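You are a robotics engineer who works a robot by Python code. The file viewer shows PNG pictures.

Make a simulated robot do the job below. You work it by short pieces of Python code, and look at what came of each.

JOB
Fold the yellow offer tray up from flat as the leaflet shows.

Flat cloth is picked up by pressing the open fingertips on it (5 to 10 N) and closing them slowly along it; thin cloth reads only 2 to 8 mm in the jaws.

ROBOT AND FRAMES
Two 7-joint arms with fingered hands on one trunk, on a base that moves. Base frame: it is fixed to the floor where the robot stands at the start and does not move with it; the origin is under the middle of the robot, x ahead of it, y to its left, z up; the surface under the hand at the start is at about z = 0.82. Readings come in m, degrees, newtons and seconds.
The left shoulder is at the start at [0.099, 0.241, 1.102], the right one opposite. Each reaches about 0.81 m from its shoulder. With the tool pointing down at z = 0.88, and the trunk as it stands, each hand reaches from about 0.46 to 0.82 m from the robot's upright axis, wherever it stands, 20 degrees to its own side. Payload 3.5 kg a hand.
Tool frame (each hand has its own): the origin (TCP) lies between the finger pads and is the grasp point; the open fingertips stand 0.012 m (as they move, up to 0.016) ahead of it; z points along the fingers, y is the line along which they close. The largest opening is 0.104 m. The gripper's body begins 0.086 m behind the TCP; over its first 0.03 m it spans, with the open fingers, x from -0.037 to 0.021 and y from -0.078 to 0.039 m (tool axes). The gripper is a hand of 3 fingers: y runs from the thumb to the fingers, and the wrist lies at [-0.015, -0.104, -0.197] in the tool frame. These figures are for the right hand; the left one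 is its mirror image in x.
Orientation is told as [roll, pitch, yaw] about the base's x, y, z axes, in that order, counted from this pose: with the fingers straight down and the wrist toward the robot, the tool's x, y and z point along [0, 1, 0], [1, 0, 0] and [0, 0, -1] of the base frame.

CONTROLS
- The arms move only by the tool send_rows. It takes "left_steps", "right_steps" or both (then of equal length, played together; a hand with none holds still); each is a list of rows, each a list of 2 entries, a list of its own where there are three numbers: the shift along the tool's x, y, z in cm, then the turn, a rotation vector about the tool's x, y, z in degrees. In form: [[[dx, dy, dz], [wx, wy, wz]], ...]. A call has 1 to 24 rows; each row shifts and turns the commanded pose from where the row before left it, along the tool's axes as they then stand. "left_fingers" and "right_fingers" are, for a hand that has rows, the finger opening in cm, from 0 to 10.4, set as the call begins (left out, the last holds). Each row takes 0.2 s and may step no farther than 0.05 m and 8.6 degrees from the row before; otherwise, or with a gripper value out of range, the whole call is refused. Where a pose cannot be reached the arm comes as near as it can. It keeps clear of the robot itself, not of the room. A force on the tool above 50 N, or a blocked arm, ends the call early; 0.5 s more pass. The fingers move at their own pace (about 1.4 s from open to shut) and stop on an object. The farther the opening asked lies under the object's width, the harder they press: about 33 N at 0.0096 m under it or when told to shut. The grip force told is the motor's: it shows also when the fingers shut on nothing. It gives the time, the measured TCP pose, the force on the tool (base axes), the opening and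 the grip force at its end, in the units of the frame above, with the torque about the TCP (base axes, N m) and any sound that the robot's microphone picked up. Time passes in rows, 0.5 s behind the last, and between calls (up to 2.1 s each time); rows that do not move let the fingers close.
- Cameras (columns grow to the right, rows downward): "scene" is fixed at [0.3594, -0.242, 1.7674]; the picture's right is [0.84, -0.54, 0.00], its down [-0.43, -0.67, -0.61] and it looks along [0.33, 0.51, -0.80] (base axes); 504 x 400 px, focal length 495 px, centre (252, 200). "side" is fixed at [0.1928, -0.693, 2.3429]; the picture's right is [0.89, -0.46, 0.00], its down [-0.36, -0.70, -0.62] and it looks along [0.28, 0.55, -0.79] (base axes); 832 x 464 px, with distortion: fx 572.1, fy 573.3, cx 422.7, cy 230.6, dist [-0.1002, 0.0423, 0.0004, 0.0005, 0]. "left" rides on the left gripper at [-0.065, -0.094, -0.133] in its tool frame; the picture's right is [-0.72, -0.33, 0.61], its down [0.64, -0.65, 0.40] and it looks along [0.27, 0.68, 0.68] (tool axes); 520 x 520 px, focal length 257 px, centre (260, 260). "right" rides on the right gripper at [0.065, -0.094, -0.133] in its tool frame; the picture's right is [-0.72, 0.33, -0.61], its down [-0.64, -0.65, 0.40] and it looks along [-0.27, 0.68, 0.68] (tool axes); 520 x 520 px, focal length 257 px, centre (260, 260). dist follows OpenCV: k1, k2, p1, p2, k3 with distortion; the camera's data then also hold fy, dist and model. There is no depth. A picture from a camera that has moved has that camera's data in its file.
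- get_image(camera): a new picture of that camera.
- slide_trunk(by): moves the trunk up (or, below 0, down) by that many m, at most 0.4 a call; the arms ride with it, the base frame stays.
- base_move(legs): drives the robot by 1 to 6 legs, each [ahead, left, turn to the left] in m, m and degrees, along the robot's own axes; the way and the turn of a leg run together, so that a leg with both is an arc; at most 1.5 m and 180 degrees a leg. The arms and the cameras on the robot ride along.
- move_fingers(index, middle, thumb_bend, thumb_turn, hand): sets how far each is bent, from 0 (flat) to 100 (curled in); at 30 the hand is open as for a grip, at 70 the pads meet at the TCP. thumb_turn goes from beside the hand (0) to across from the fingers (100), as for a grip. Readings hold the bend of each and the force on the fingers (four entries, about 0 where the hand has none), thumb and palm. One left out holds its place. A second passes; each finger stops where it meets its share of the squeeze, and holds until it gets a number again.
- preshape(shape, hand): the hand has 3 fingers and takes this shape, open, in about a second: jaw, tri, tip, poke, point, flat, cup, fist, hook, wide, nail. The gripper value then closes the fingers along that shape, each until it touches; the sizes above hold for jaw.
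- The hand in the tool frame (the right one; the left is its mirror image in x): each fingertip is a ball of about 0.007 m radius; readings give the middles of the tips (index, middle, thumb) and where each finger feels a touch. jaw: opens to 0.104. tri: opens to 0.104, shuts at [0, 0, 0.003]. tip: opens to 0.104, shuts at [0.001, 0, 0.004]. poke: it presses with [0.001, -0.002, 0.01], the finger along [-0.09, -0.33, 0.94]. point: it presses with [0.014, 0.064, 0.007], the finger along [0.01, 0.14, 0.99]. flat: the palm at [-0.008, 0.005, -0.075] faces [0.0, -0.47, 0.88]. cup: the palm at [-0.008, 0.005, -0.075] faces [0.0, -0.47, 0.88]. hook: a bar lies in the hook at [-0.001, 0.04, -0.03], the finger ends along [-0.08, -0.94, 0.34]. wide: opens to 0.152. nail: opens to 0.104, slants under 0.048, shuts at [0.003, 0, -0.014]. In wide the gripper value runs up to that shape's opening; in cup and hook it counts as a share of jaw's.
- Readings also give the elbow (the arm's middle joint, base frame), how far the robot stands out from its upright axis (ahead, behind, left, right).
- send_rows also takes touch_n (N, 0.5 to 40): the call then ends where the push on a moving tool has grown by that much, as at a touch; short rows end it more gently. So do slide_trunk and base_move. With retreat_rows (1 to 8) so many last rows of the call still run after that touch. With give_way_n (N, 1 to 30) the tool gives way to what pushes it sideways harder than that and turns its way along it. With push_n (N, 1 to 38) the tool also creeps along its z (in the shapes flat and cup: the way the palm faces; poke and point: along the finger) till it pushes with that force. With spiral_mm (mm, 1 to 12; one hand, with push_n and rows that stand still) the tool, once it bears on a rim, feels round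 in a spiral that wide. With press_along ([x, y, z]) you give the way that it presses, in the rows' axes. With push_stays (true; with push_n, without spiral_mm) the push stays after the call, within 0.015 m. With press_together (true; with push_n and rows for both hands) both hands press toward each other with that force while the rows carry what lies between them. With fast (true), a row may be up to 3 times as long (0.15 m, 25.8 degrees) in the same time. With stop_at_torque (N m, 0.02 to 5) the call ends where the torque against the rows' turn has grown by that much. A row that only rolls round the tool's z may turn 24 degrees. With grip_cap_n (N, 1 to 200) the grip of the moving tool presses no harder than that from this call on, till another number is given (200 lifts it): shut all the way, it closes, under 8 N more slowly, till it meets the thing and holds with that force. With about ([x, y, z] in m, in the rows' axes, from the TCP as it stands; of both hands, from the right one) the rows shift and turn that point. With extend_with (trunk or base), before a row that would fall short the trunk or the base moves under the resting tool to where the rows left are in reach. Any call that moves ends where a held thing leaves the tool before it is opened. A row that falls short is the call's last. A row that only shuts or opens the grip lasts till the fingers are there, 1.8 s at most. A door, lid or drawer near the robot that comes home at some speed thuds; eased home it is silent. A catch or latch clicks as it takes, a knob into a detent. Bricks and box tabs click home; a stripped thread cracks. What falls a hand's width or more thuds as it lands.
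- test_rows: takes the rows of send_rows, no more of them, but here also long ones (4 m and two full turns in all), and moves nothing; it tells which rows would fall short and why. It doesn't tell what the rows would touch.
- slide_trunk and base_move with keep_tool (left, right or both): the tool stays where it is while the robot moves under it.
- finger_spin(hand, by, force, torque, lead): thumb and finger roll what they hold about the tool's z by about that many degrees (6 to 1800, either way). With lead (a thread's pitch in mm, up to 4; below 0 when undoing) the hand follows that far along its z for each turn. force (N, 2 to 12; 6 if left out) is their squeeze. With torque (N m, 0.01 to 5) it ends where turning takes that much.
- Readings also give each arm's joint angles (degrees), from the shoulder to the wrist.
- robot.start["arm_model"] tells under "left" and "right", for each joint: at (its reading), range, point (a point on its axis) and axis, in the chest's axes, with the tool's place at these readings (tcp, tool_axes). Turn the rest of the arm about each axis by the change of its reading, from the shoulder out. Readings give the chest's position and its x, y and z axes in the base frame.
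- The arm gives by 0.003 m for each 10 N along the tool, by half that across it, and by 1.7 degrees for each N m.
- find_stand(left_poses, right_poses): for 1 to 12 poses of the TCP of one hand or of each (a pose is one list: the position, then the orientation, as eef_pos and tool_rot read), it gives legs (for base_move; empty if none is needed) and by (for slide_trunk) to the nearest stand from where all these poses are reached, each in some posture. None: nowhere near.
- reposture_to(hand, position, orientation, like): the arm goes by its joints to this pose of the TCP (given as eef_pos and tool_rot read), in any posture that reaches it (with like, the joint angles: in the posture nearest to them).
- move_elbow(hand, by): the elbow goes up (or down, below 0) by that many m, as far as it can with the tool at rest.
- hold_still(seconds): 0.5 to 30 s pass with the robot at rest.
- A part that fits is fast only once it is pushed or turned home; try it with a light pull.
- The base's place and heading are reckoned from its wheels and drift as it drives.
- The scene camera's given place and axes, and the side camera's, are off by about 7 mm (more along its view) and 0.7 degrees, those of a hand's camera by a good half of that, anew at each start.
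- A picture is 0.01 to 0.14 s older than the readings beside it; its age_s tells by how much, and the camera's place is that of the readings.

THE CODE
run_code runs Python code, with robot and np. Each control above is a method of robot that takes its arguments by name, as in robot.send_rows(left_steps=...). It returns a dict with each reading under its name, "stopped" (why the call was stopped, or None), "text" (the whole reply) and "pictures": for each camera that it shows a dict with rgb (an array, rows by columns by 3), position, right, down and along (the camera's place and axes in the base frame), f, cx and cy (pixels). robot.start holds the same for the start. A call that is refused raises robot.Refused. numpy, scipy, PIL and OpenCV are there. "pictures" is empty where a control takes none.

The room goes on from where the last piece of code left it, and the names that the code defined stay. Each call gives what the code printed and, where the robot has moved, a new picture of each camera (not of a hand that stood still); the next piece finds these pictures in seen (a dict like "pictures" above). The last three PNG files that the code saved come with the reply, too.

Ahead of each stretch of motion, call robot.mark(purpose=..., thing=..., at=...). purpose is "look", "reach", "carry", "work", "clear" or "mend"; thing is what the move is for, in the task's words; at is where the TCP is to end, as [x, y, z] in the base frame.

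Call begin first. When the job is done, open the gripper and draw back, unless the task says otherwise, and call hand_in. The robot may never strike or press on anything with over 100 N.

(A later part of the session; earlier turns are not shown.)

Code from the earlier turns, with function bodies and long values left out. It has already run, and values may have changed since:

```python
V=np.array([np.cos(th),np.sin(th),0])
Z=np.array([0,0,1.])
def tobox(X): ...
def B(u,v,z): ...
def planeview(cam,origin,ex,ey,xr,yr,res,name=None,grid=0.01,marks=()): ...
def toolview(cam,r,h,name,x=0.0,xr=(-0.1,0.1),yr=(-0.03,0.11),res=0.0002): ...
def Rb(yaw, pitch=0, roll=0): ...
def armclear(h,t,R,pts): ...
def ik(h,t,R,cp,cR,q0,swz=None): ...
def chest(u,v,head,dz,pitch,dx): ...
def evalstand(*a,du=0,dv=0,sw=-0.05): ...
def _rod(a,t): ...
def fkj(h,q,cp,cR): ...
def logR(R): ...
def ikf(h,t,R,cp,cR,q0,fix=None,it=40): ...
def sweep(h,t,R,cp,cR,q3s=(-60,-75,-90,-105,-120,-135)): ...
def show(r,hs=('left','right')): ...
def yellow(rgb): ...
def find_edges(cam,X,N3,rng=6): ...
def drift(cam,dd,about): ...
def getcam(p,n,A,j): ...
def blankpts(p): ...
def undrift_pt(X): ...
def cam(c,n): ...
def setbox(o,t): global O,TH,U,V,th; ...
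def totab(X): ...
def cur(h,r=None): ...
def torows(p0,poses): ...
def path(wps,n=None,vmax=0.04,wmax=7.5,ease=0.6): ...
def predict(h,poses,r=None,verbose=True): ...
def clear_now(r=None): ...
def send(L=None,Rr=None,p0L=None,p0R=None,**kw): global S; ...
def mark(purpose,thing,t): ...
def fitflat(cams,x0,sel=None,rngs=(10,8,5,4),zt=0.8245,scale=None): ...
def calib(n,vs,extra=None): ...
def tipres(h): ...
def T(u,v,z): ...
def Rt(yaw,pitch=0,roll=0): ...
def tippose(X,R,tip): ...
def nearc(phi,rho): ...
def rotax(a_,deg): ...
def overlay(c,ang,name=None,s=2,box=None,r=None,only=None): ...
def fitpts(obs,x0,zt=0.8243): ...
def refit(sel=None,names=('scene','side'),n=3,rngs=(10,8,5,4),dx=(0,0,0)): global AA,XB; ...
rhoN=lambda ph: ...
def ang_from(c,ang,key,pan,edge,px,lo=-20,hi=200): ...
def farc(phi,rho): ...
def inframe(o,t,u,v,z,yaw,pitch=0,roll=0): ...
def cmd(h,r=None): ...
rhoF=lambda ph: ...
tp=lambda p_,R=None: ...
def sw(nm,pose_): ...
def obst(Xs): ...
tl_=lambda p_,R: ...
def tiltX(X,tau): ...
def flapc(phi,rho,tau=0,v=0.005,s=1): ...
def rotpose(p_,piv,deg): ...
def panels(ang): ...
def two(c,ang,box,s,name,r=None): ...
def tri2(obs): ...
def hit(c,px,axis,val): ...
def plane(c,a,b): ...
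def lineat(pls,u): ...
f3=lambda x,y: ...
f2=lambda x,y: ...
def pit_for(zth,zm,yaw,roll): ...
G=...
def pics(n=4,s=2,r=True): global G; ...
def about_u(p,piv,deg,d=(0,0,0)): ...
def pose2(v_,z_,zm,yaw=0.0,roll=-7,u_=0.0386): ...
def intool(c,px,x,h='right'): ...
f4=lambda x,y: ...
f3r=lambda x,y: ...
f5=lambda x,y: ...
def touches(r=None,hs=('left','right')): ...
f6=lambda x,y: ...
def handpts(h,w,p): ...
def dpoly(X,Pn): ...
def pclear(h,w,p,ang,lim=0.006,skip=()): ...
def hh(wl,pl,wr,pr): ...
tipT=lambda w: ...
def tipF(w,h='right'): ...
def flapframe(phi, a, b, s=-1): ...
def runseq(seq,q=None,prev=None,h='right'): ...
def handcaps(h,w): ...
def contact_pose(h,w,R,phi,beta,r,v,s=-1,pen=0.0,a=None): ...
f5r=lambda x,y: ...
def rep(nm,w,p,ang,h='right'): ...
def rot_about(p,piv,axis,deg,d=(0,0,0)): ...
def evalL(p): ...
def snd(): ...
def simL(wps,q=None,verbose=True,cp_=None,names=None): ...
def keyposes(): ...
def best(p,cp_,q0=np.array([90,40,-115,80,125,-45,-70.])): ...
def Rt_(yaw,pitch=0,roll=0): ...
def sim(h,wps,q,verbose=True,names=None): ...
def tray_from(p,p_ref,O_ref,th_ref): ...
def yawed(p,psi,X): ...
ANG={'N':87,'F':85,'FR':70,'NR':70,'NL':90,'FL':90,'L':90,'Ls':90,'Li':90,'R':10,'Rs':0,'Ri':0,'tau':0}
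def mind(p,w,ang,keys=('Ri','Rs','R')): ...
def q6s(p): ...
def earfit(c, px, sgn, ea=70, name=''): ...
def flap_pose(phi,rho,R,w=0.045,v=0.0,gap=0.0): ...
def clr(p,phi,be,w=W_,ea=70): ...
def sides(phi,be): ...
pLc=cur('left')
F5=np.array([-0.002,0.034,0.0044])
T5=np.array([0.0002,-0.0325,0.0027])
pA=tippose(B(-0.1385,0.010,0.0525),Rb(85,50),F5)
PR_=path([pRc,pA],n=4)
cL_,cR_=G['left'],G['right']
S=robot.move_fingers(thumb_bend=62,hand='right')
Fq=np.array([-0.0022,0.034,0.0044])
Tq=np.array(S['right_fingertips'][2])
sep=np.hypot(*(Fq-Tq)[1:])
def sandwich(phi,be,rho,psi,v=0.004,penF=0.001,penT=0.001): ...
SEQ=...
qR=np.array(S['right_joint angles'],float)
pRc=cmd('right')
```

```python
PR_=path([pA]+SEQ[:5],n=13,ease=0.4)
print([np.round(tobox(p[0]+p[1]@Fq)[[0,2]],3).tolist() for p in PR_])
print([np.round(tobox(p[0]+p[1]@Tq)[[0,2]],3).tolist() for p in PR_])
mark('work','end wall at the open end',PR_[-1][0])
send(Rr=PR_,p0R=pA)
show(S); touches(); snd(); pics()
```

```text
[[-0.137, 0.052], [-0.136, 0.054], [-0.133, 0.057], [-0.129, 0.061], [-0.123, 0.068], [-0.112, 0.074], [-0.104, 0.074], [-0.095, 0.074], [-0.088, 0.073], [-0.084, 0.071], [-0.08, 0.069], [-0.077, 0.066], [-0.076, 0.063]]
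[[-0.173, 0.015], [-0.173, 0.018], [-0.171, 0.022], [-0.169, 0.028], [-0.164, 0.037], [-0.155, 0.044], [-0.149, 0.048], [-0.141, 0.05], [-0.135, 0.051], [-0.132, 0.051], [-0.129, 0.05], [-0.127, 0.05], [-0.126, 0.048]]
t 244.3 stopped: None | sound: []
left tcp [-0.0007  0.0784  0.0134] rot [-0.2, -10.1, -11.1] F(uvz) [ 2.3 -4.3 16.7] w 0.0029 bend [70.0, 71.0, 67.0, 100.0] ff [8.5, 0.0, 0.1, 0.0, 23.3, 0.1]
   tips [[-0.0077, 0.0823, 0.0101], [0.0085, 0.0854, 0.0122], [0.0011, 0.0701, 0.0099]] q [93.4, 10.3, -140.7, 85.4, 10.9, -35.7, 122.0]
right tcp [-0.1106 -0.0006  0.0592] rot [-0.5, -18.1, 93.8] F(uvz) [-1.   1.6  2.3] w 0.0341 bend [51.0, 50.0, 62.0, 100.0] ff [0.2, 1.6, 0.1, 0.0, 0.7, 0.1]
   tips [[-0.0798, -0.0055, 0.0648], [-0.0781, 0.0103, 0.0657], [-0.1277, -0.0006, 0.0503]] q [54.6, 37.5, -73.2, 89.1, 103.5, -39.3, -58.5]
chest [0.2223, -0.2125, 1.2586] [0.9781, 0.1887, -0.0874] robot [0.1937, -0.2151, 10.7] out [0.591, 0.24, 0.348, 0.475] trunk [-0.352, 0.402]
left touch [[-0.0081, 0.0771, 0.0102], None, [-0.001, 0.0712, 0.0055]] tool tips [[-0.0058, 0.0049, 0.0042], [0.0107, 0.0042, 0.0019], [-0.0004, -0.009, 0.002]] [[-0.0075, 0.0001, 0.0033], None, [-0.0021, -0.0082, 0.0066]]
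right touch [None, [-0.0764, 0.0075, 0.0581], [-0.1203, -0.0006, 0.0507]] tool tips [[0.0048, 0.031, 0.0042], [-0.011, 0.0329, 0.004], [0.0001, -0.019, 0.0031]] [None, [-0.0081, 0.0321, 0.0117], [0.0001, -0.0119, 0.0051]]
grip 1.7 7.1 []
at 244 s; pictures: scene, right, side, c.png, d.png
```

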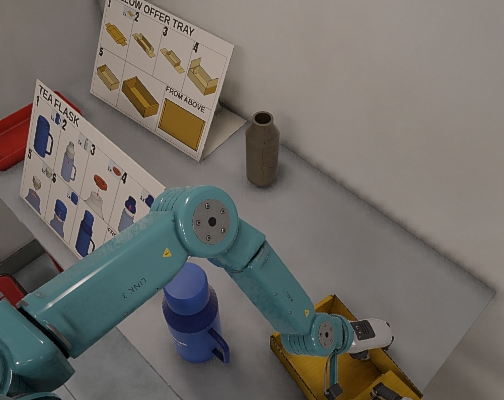

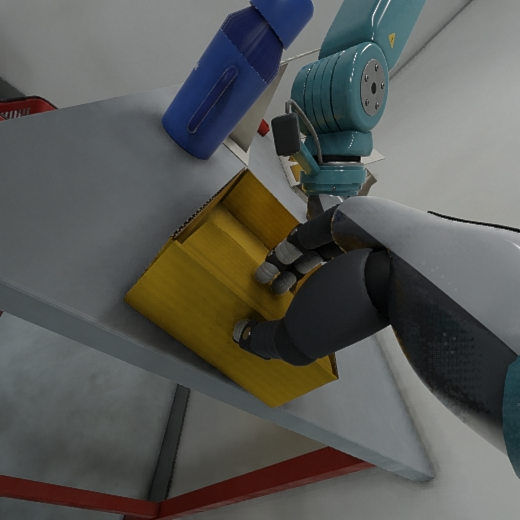

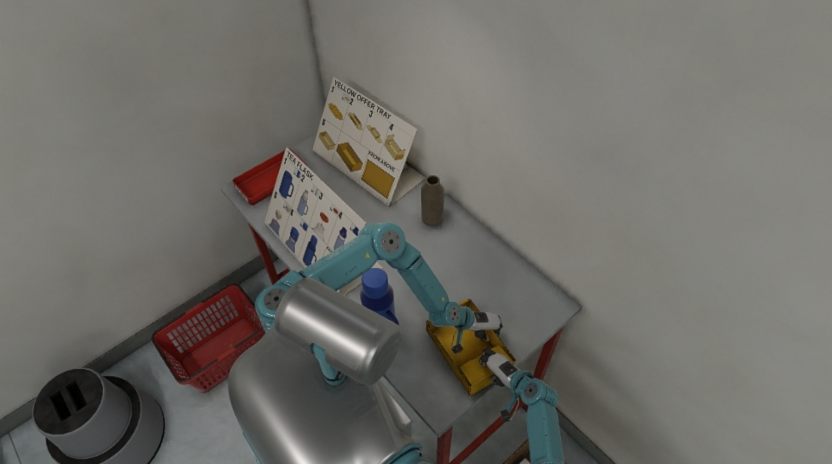

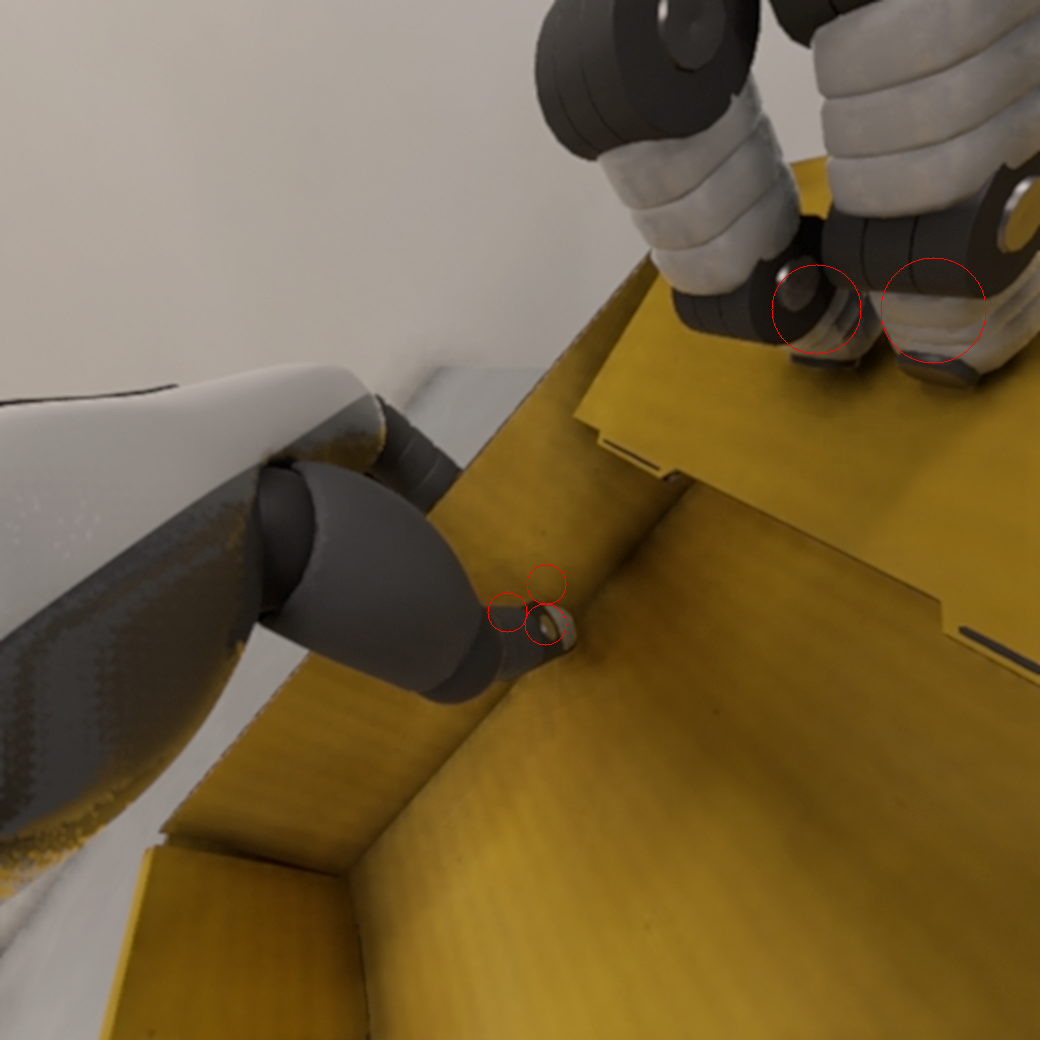

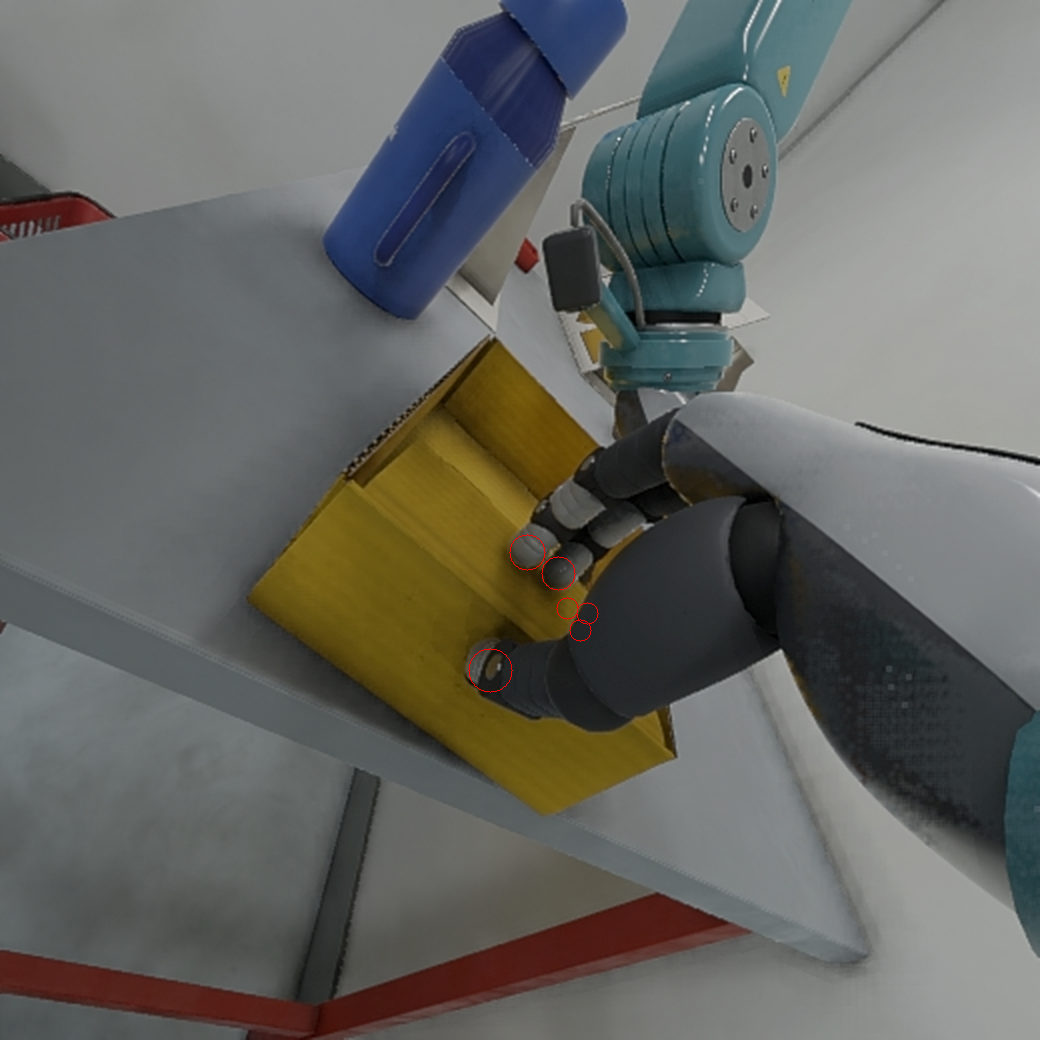

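```python
p0R=SEQ[4]
pB=sandwich(91,137,0.032,90,0.0)
PR_=path([p0R,pB],n=5)
mark('work','inner wall at the second end',pB[0])
send(Rr=PR_,p0R=p0R)
show(S,('right',)); touches(hs=('right',))
p1=(B(-0.1165,-0.002,0.0335),Rb(90,6))
print(np.round(tobox(pB[0]),4))
piv=B(-0.121,-0.002,0.029)
PR_=path([pB,p1],n=4)+[p1]*3+[rot_about(p1,piv,V,s_*9,d=(-0.0025*s_,0,0)) for s_ in (0.12,0.3,0.5,0.7,0.88,1,1,1)]
send(Rr=PR_,p0R=pB,right_fingers=0,grip_cap_n=32)
pC=PR_[-1]
show(S); touches(); snd(); pics()
```

```text
91 137 r 0.047 pitch 7 F [-0.0741  0.0378] T [-0.1261 -0.0041  0.0334] want [-0.1261  0.0334]
t 245.0 stopped: stopped in row 2 (right hand): the held thing left the tool; the commanded pose is now the measured one | sound: []
right tcp [-0.11   -0.0011  0.0589] rot [-0.5, -18.1, 93.8] F(uvz) [-0.   0.5  0.7] w 0.0355 bend [51.0, 50.0, 62.0, 100.0] ff [0.4, 1.0, 0.1, 0.0, 0.3, 0.0]
   tips [[-0.0792, -0.006, 0.0645], [-0.0774, 0.0098, 0.0654], [-0.1269, -0.0015, 0.0506]] q [54.6, 37.5, -73.2, 89.1, 103.3, -39.3, -58.3]
chest [0.2234, -0.2118, 1.2581] [0.978, 0.1885, -0.0889] robot [0.1938, -0.2151, 10.7] out [0.593, 0.24, 0.348, 0.475] trunk [-0.353, 0.401]
right touch [[-0.0811, -0.0058, 0.0584], [-0.0757, 0.0055, 0.0576], None] tool tips [[0.0048, 0.031, 0.0042], [-0.011, 0.0329, 0.004], [0.0005, -0.0187, 0.0026]] [[0.0047, 0.0273, 0.0094], [-0.0066, 0.0321, 0.0119], None]
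[-0.1084 -0.0022  0.0383]
t 248.1 stopped: None | sound: []
left tcp [-0.0013  0.0791  0.0141] rot [-0.3, -10.0, -11.1] F(uvz) [-1.6  0.6  3.4] w 0.0022 bend [70.0, 71.0, 68.0, 100.0] ff [7.3, 0.0, 0.1, 0.1, 10.1, 0.0]
   tips [[-0.0092, 0.0836, 0.0116], [0.0079, 0.0861, 0.0129], [-0.0011, 0.0699, 0.0106]] q [93.5, 10.3, -140.6, 85.5, 11.3, -35.6, 121.6]
right tcp [-0.1197 -0.0012  0.053 ] rot [-0.7, -26.6, 93.8] F(uvz) [ 2.8 -0.3  2. ] w 0.0332 bend [54.0, 53.0, 64.0, 100.0] ff [2.6, 1.4, 0.0, 0.0, 0.1, 0.0]
   tips [[-0.0939, -0.0069, 0.0626], [-0.0909, 0.01, 0.0626], [-0.1295, -0.0021, 0.0476]] q [45.6, 38.0, -64.0, 85.4, 115.2, -41.2, -75.9]
chest [0.2231, -0.2114, 1.2583] [0.978, 0.1886, -0.0886] robot [0.1937, -0.2151, 10.7] out [0.592, 0.24, 0.348, 0.482] trunk [-0.353, 0.401]
left touch [[-0.0086, 0.0787, 0.0113], None, [-0.0022, 0.0734, 0.008]] tool tips [[-0.0064, 0.0058, 0.0036], [0.0107, 0.0042, 0.0019], [-0.0021, -0.0094, 0.0019]] [[-0.0071, 0.001, 0.0031], None, [-0.0022, -0.0063, 0.0051]]
right touch [[-0.0939, -0.0068, 0.0578], [-0.0902, 0.0074, 0.0567], None] tool tips [[0.0056, 0.0274, 0.0029], [-0.0112, 0.03, 0.0044], [0.001, -0.0112, 0.0004]] [[0.0056, 0.0252, 0.0072], [-0.0086, 0.028, 0.01], None]
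grip 5.4 7.2 []
at 249 s; pictures: scene, right, side, c.png, d.png
```

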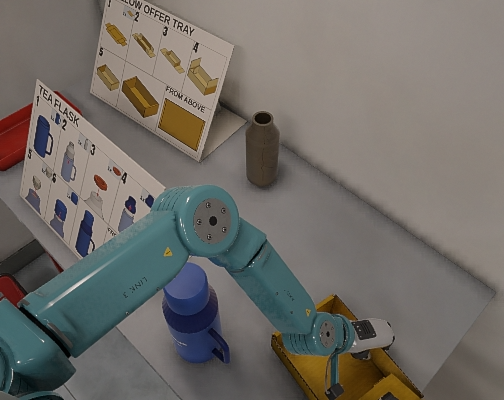

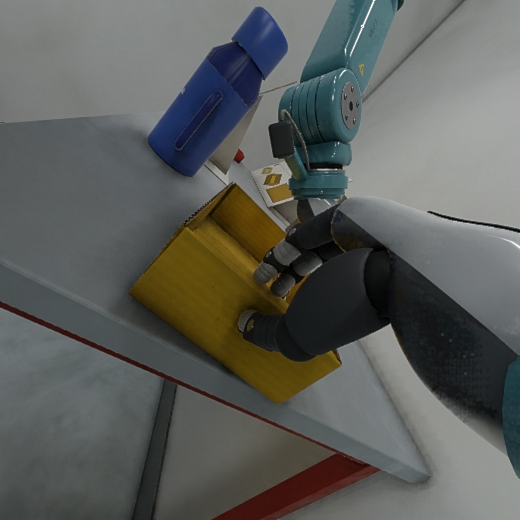

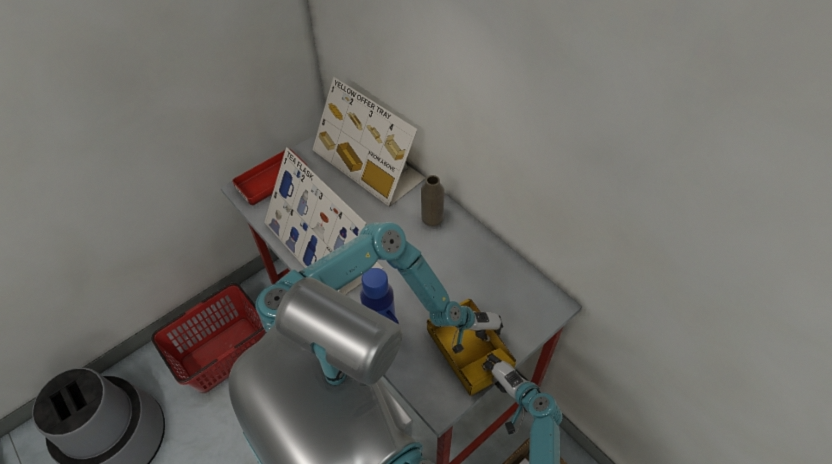

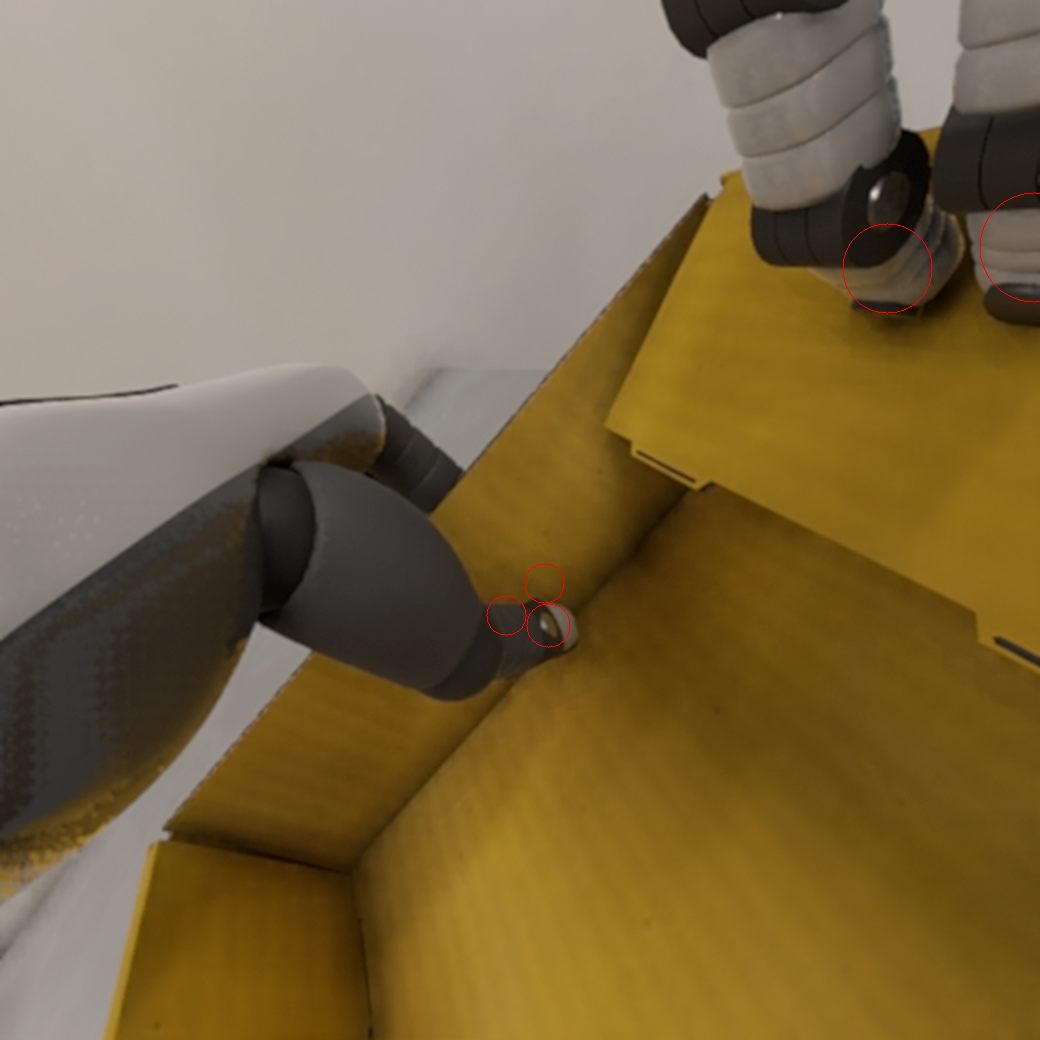

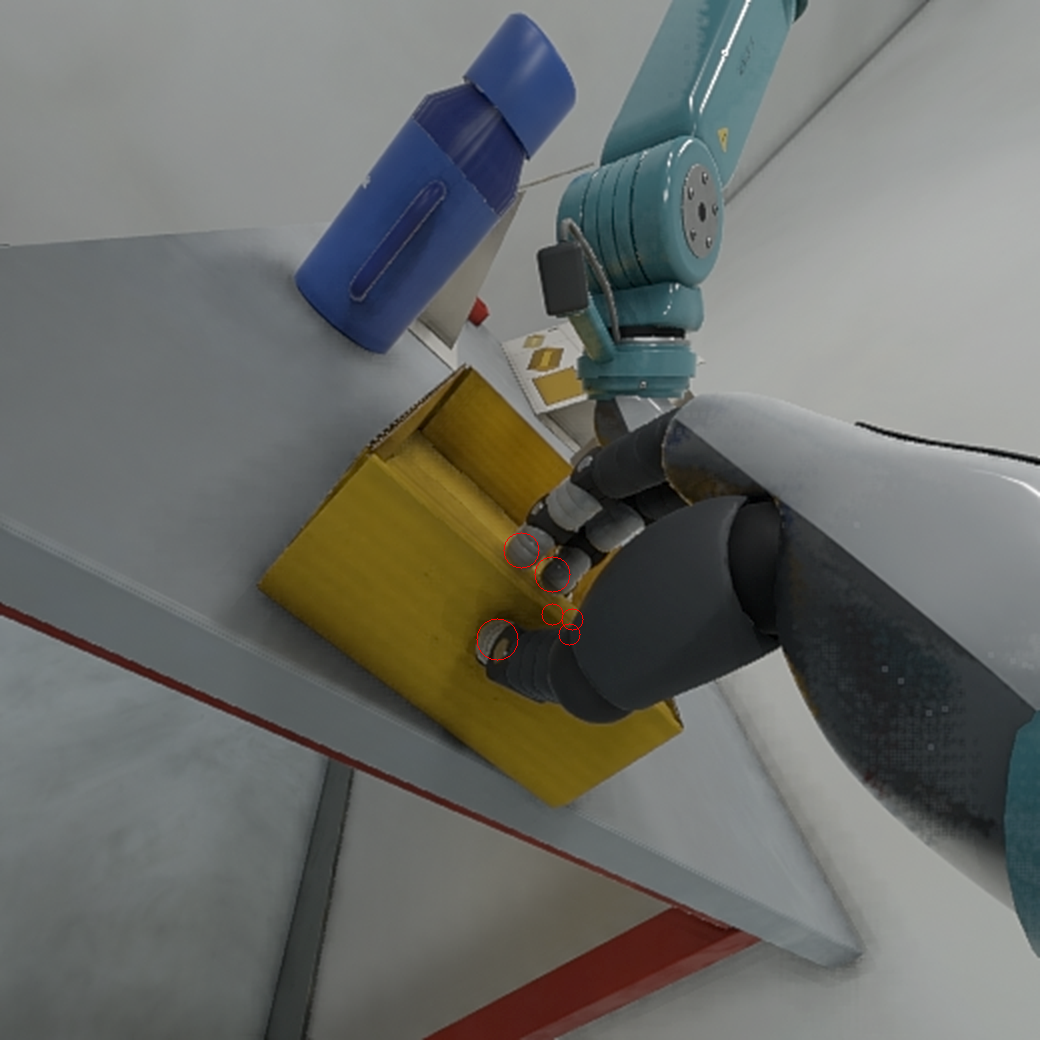

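```python
cL_=G['left']
pRc=cmd('right'); pLc=cur('left')
W_=0.036; F6=np.array([-0.0025,0.025,0.0042]); T6=np.array([0.0,-0.0255,0.003])
w1=tippose(B(-0.0815,0.001,0.058),Rb(90,19),F6)
pB=tippose(B(-0.0765,0.0,0.037),Rb(90,5),F6)
PR_=path([pRc,w1,pB],n=7)
print([np.round(tobox(p[0]+p[1]@F6)[[0,2]],3).tolist() for p in PR_],[np.round(tobox(p[0]+p[1]@T6)[[0,2]],3).tolist() for p in PR_])
PL_=[(pLc[0]-z_*Z,pLc[1]) for z_ in (0.0015,0.003,0.0035)]; PL_+=[PL_[-1]]*4
mark('mend','inner wall at the second end',pB[0])
send(L=PL_,Rr=PR_,p0L=pLc,p0R=pRc,right_fingers=3.6)
show(S); touches(); snd(); clear_now(S); pics()
```

```text
[[-0.091, 0.06], [-0.085, 0.059], [-0.081, 0.057], [-0.078, 0.053], [-0.077, 0.047], [-0.077, 0.042], [-0.076, 0.037]] [[-0.137, 0.04], [-0.132, 0.042], [-0.129, 0.043], [-0.128, 0.042], [-0.127, 0.04], [-0.127, 0.037], [-0.127, 0.034]]
t 250.4 stopped: None | sound: []
left tcp [-0.0013  0.0787  0.0139] rot [-0.3, -10.0, -11.0] F(uvz) [-0.7  0.3  7.8] w 0.002 bend [69.0, 71.0, 68.0, 100.0] ff [8.2, 0.1, 0.0, 0.1, 14.2, 0.0]
   tips [[-0.0092, 0.0835, 0.01], [0.0073, 0.0866, 0.0122], [-0.0011, 0.0695, 0.0104]] q [91.2, 12.8, -136.3, 85.4, 12.4, -36.4, 115.7]
right tcp [-0.1024 -0.0019  0.0399] rot [0.2, -5.1, 93.7] F(uvz) [-0.4  0.7  3.6] w 0.0362 bend [56.0, 56.0, 56.0, 100.0] ff [0.5, 2.2, 0.0, 0.0, 0.6, 0.0]
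   tips [[-0.077, -0.0081, 0.0386], [-0.0773, 0.009, 0.0381], [-0.1282, -0.0026, 0.0348]] q [63.1, 31.9, -83.1, 87.4, 89.1, -42.7, -39.7]
chest [0.2231, -0.2132, 1.259] [0.9781, 0.1886, -0.0881] robot [0.1937, -0.2151, 10.7] out [0.592, 0.24, 0.361, 0.444] trunk [-0.353, 0.401]
left touch [[-0.0093, 0.079, 0.0102], None, [-0.0013, 0.0726, 0.0061]] tool tips [[-0.0064, 0.0059, 0.005], [0.0104, 0.0051, 0.0026], [-0.0021, -0.0094, 0.0019]] [[-0.0076, 0.0017, 0.0041], None, [-0.0015, -0.0071, 0.0067]]
right touch [[-0.0803, -0.0083, 0.0338], [-0.0792, 0.0083, 0.031], [-0.1213, -0.0023, 0.0349]] tool tips [[0.0061, 0.0252, 0.0036], [-0.011, 0.0248, 0.004], [0.0007, -0.0262, 0.0028]] [[0.0063, 0.0215, 0.0081], [-0.0103, 0.0223, 0.0109], [0.0004, -0.0193, 0.0033]]
grip 0.0 8.1 []
left clear {'flask': 0.036} elbow [ 0.1095 -0.2189  0.3956]
right clear {} elbow [-0.5501 -0.3112  0.2939]
at 250 s; pictures: scene, right, side, c.png, d.png
```

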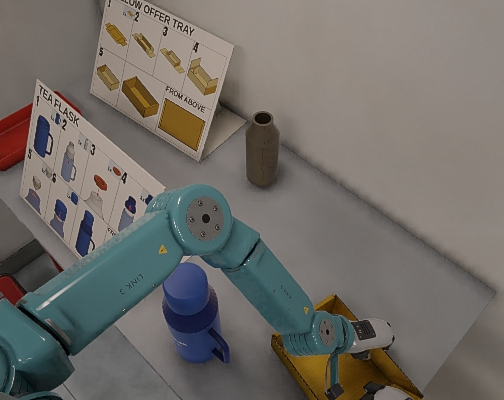

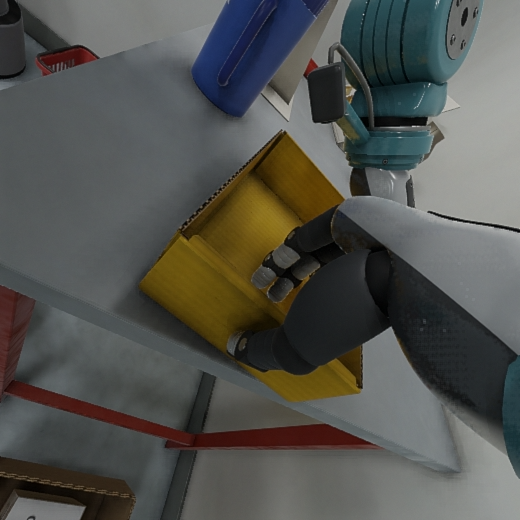

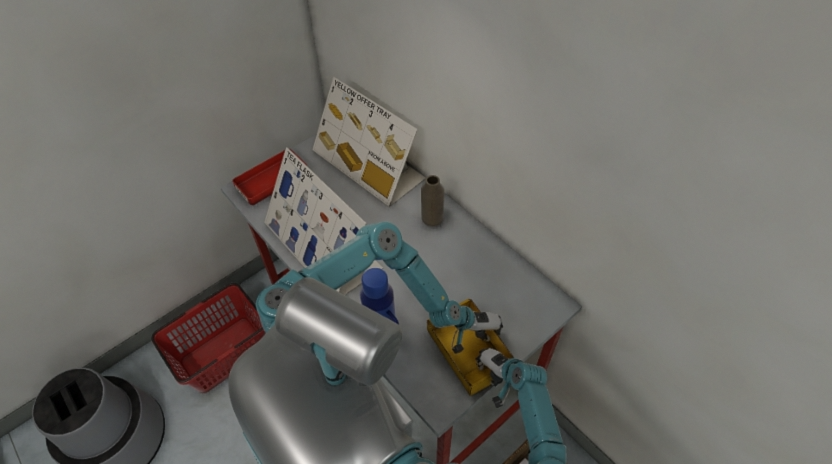

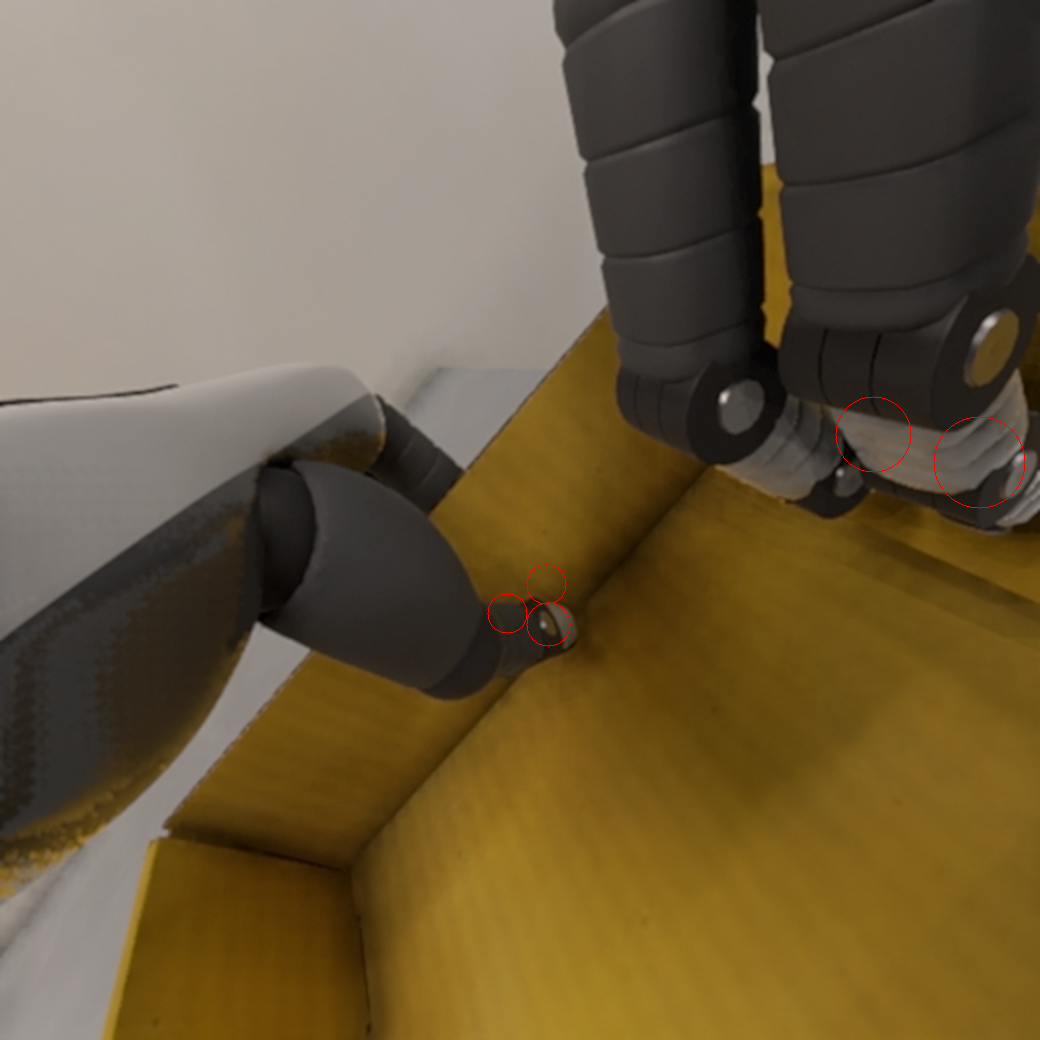

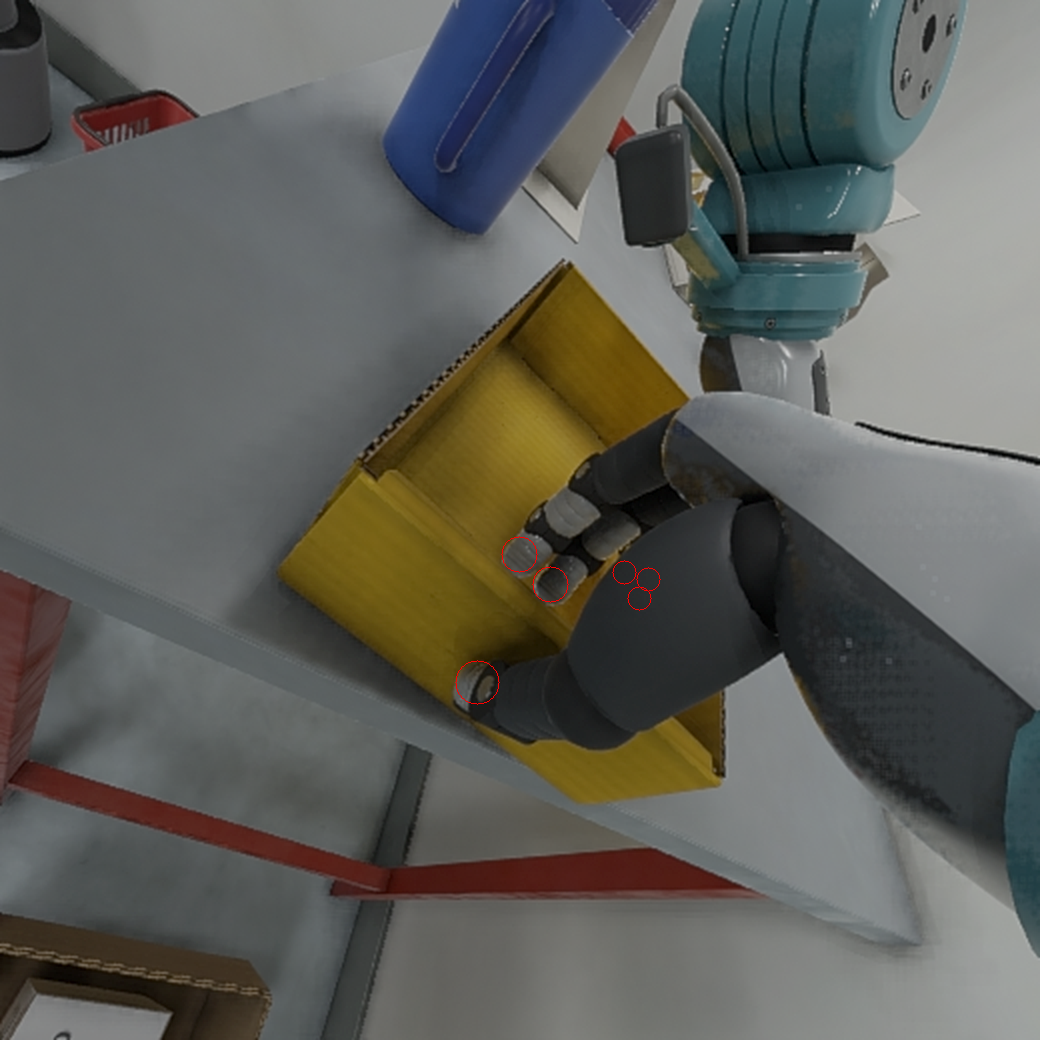

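```python
p1=(B(-0.1165,-0.002,0.0335),Rb(90,5))
PR_=path([pB,p1],n=7,ease=0.2)+[p1]*3
mark('work','inner wall at the second end',p1[0])
send(Rr=PR_,p0R=pB,right_fingers=0,grip_cap_n=32)
show(S); touches(); snd(); pics()
```

```text
t 252.9 stopped: None | sound: []
left tcp [-0.0024  0.0776  0.0138] rot [-0.5, -10.0, -11.1] F(uvz) [-1.8  0.5  7.8] w 0.002 bend [69.0, 71.0, 68.0, 100.0] ff [8.4, 0.2, 0.0, 0.0, 13.8, 0.0]
   tips [[-0.0103, 0.0824, 0.01], [0.0063, 0.0855, 0.012], [-0.0021, 0.0684, 0.0103]] q [91.2, 12.7, -136.2, 85.4, 12.4, -36.4, 115.8]
right tcp [-0.1145 -0.0011  0.0344] rot [0.2, -5.2, 93.8] F(uvz) [ 3.9 -0.5  2.7] w 0.0191 bend [63.0, 63.0, 64.0, 100.0] ff [11.7, 6.6, 0.0, 0.1, 14.3, 0.0]
   tips [[-0.0984, -0.006, 0.0333], [-0.096, 0.0103, 0.0315], [-0.1261, -0.0009, 0.0305]] q [62.0, 33.6, -82.4, 87.6, 90.6, -42.8, -42.4]
chest [0.223, -0.213, 1.259] [0.9781, 0.1886, -0.0881] robot [0.1937, -0.2151, 10.7] out [0.592, 0.24, 0.361, 0.452] trunk [-0.353, 0.401]
left touch [[-0.0096, 0.0775, 0.0102], None, [-0.0026, 0.0714, 0.0066]] tool tips [[-0.0064, 0.0059, 0.005], [0.0104, 0.0051, 0.0026], [-0.0021, -0.0094, 0.0019]] [[-0.007, 0.0011, 0.0039], None, [-0.0018, -0.0071, 0.0061]]
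right touch [[-0.102, -0.0063, 0.0301], [-0.1018, 0.0103, 0.0308], [-0.1209, -0.0016, 0.0323]] tool tips [[0.0049, 0.0159, 0.0026], [-0.0114, 0.0181, 0.0045], [-0.0001, -0.0119, 0.0028]] [[0.0052, 0.012, 0.0054], [-0.0114, 0.0122, 0.0047], [0.0006, -0.0066, 0.0015]]
grip 22.8 6.8 []
at 253 s; pictures: scene, right, side, c.png, d.png
```

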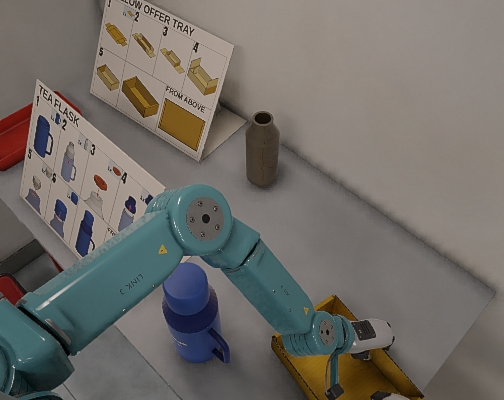

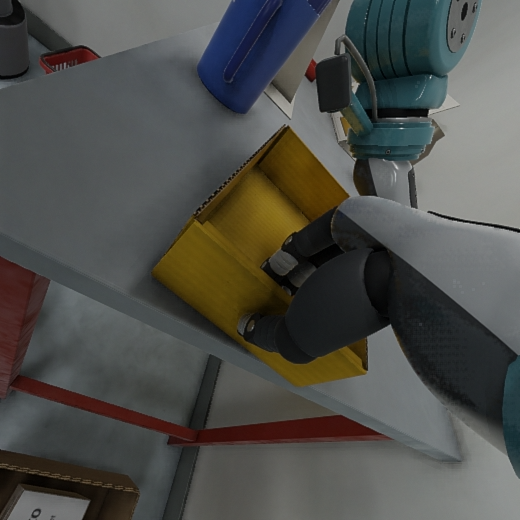

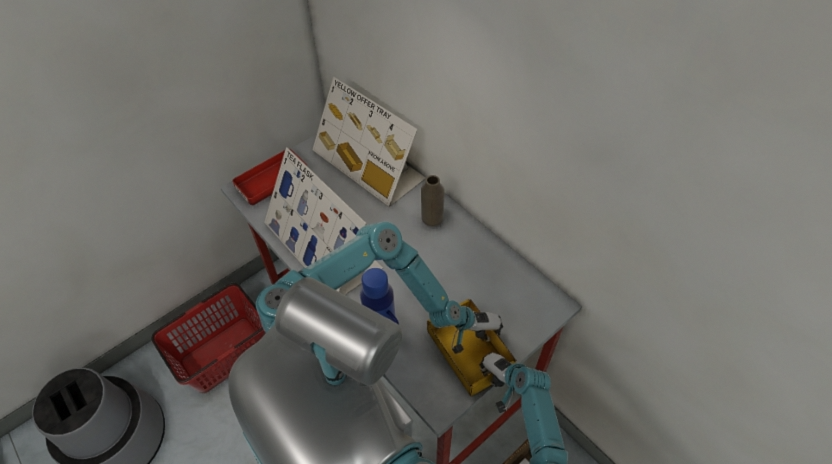

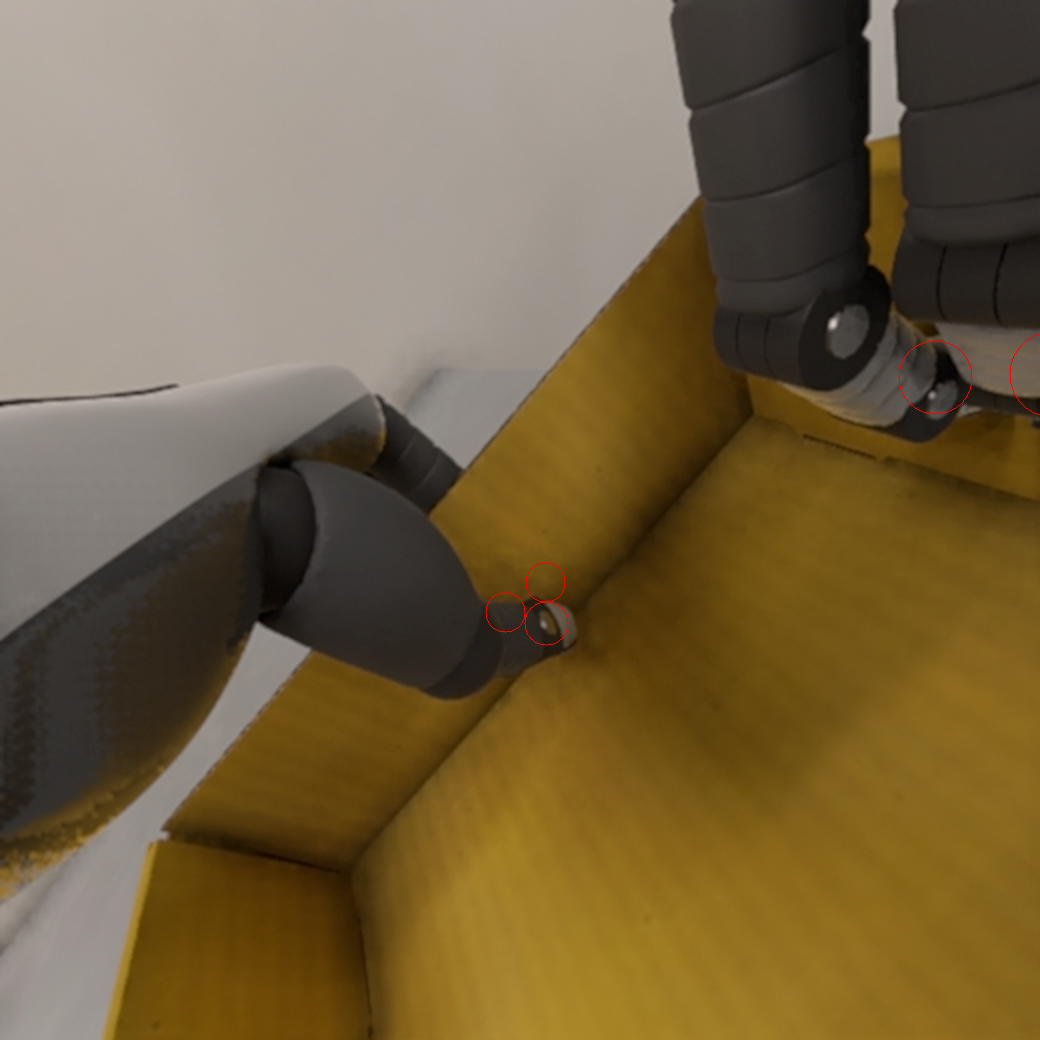

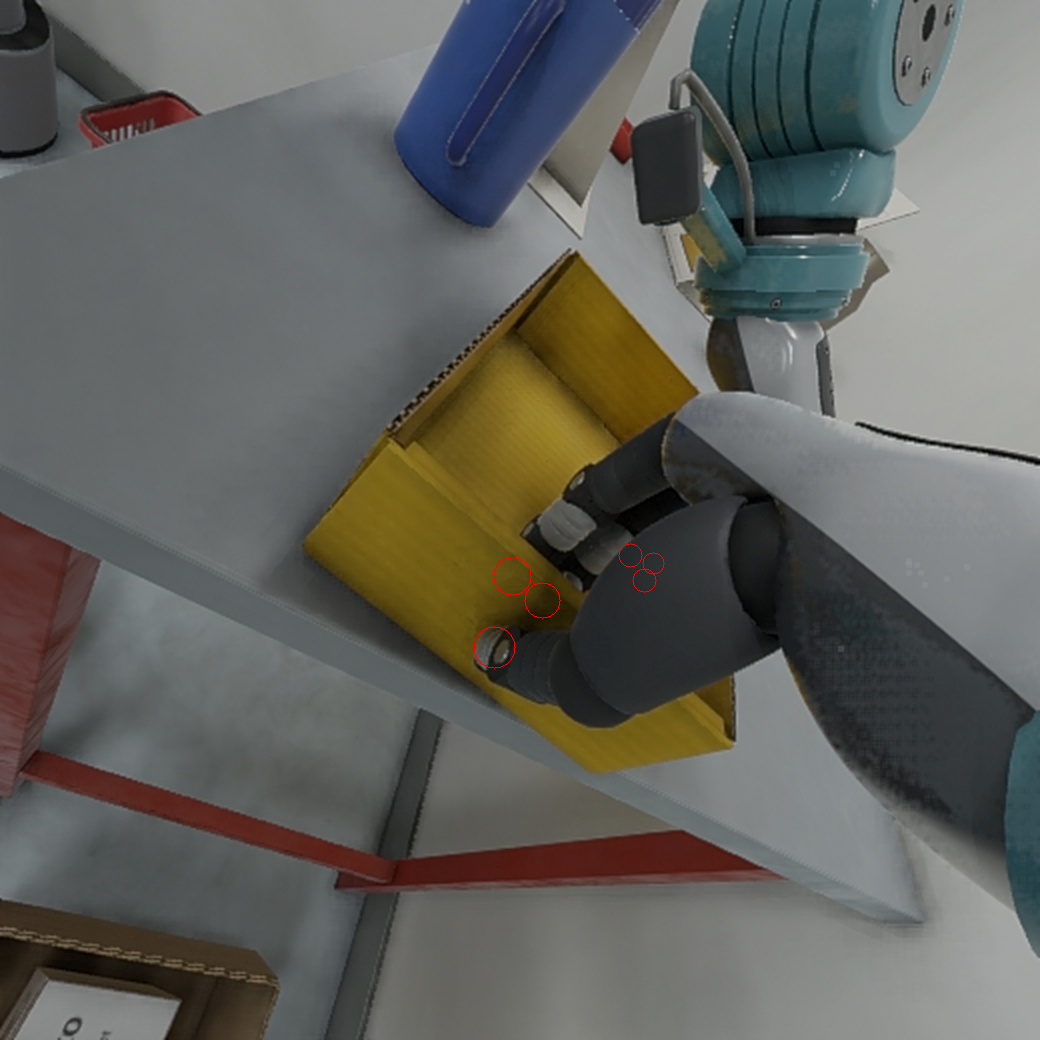

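```python
piv=B(-0.1215,-0.002,0.0305)
PR_=[rot_about(p1,piv,V,s_*9,d=(-0.001*s_,0,0)) for s_ in (0.12,0.3,0.5,0.7,0.88,1,1,1)]
mark('work','inner wall at the second end',PR_[-1][0])
send(Rr=PR_,p0R=p1); pC=PR_[-1]
show(S); touches(); snd(); pics()
```

```text
t 254.6 stopped: None | sound: []
left tcp [-0.0027  0.0775  0.0137] rot [-0.5, -10.0, -11.1] F(uvz) [-3.  -0.1  8.4] w 0.002 bend [69.0, 71.0, 68.0, 100.0] ff [8.6, 0.1, 0.1, 0.0, 14.7, 0.0]
   tips [[-0.0106, 0.0823, 0.0099], [0.006, 0.0854, 0.0119], [-0.0024, 0.0683, 0.0102]] q [91.1, 12.7, -136.2, 85.4, 12.4, -36.4, 115.8]
right tcp [-0.1169 -0.0016  0.0354] rot [0.2, -14.0, 94.0] F(uvz) [ 2.2 -1.4  2.5] w 0.0169 bend [63.0, 62.0, 64.0, 100.0] ff [20.0, 9.8, 0.0, 0.0, 29.1, 0.0]
   tips [[-0.0992, -0.0044, 0.0358], [-0.0988, 0.0101, 0.0354], [-0.1275, 0.0006, 0.0311]] q [55.5, 36.0, -76.1, 86.2, 101.0, -40.1, -57.0]
chest [0.2229, -0.2132, 1.259] [0.9781, 0.1886, -0.088] robot [0.1937, -0.2151, 10.7] out [0.592, 0.24, 0.361, 0.467] trunk [-0.353, 0.401]
left touch [[-0.01, 0.0772, 0.0099], None, [-0.003, 0.0713, 0.0064]] tool tips [[-0.0064, 0.0059, 0.005], [0.0104, 0.0051, 0.0026], [-0.0021, -0.0094, 0.0019]] [[-0.0071, 0.0009, 0.0041], None, [-0.0019, -0.0071, 0.0062]]
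right touch [[-0.1036, -0.0053, 0.034], [-0.1037, 0.0101, 0.0347], [-0.1221, -0.0004, 0.0312]] tool tips [[0.0026, 0.0173, 0.0039], [-0.0119, 0.0175, 0.0043], [-0.0021, -0.0113, 0.0016]] [[0.0036, 0.0126, 0.0046], [-0.0118, 0.0126, 0.0038], [-0.0012, -0.006, 0.0028]]
grip 32.2 6.5 []
at 255 s; pictures: scene, right, side, c.png, d.png
```

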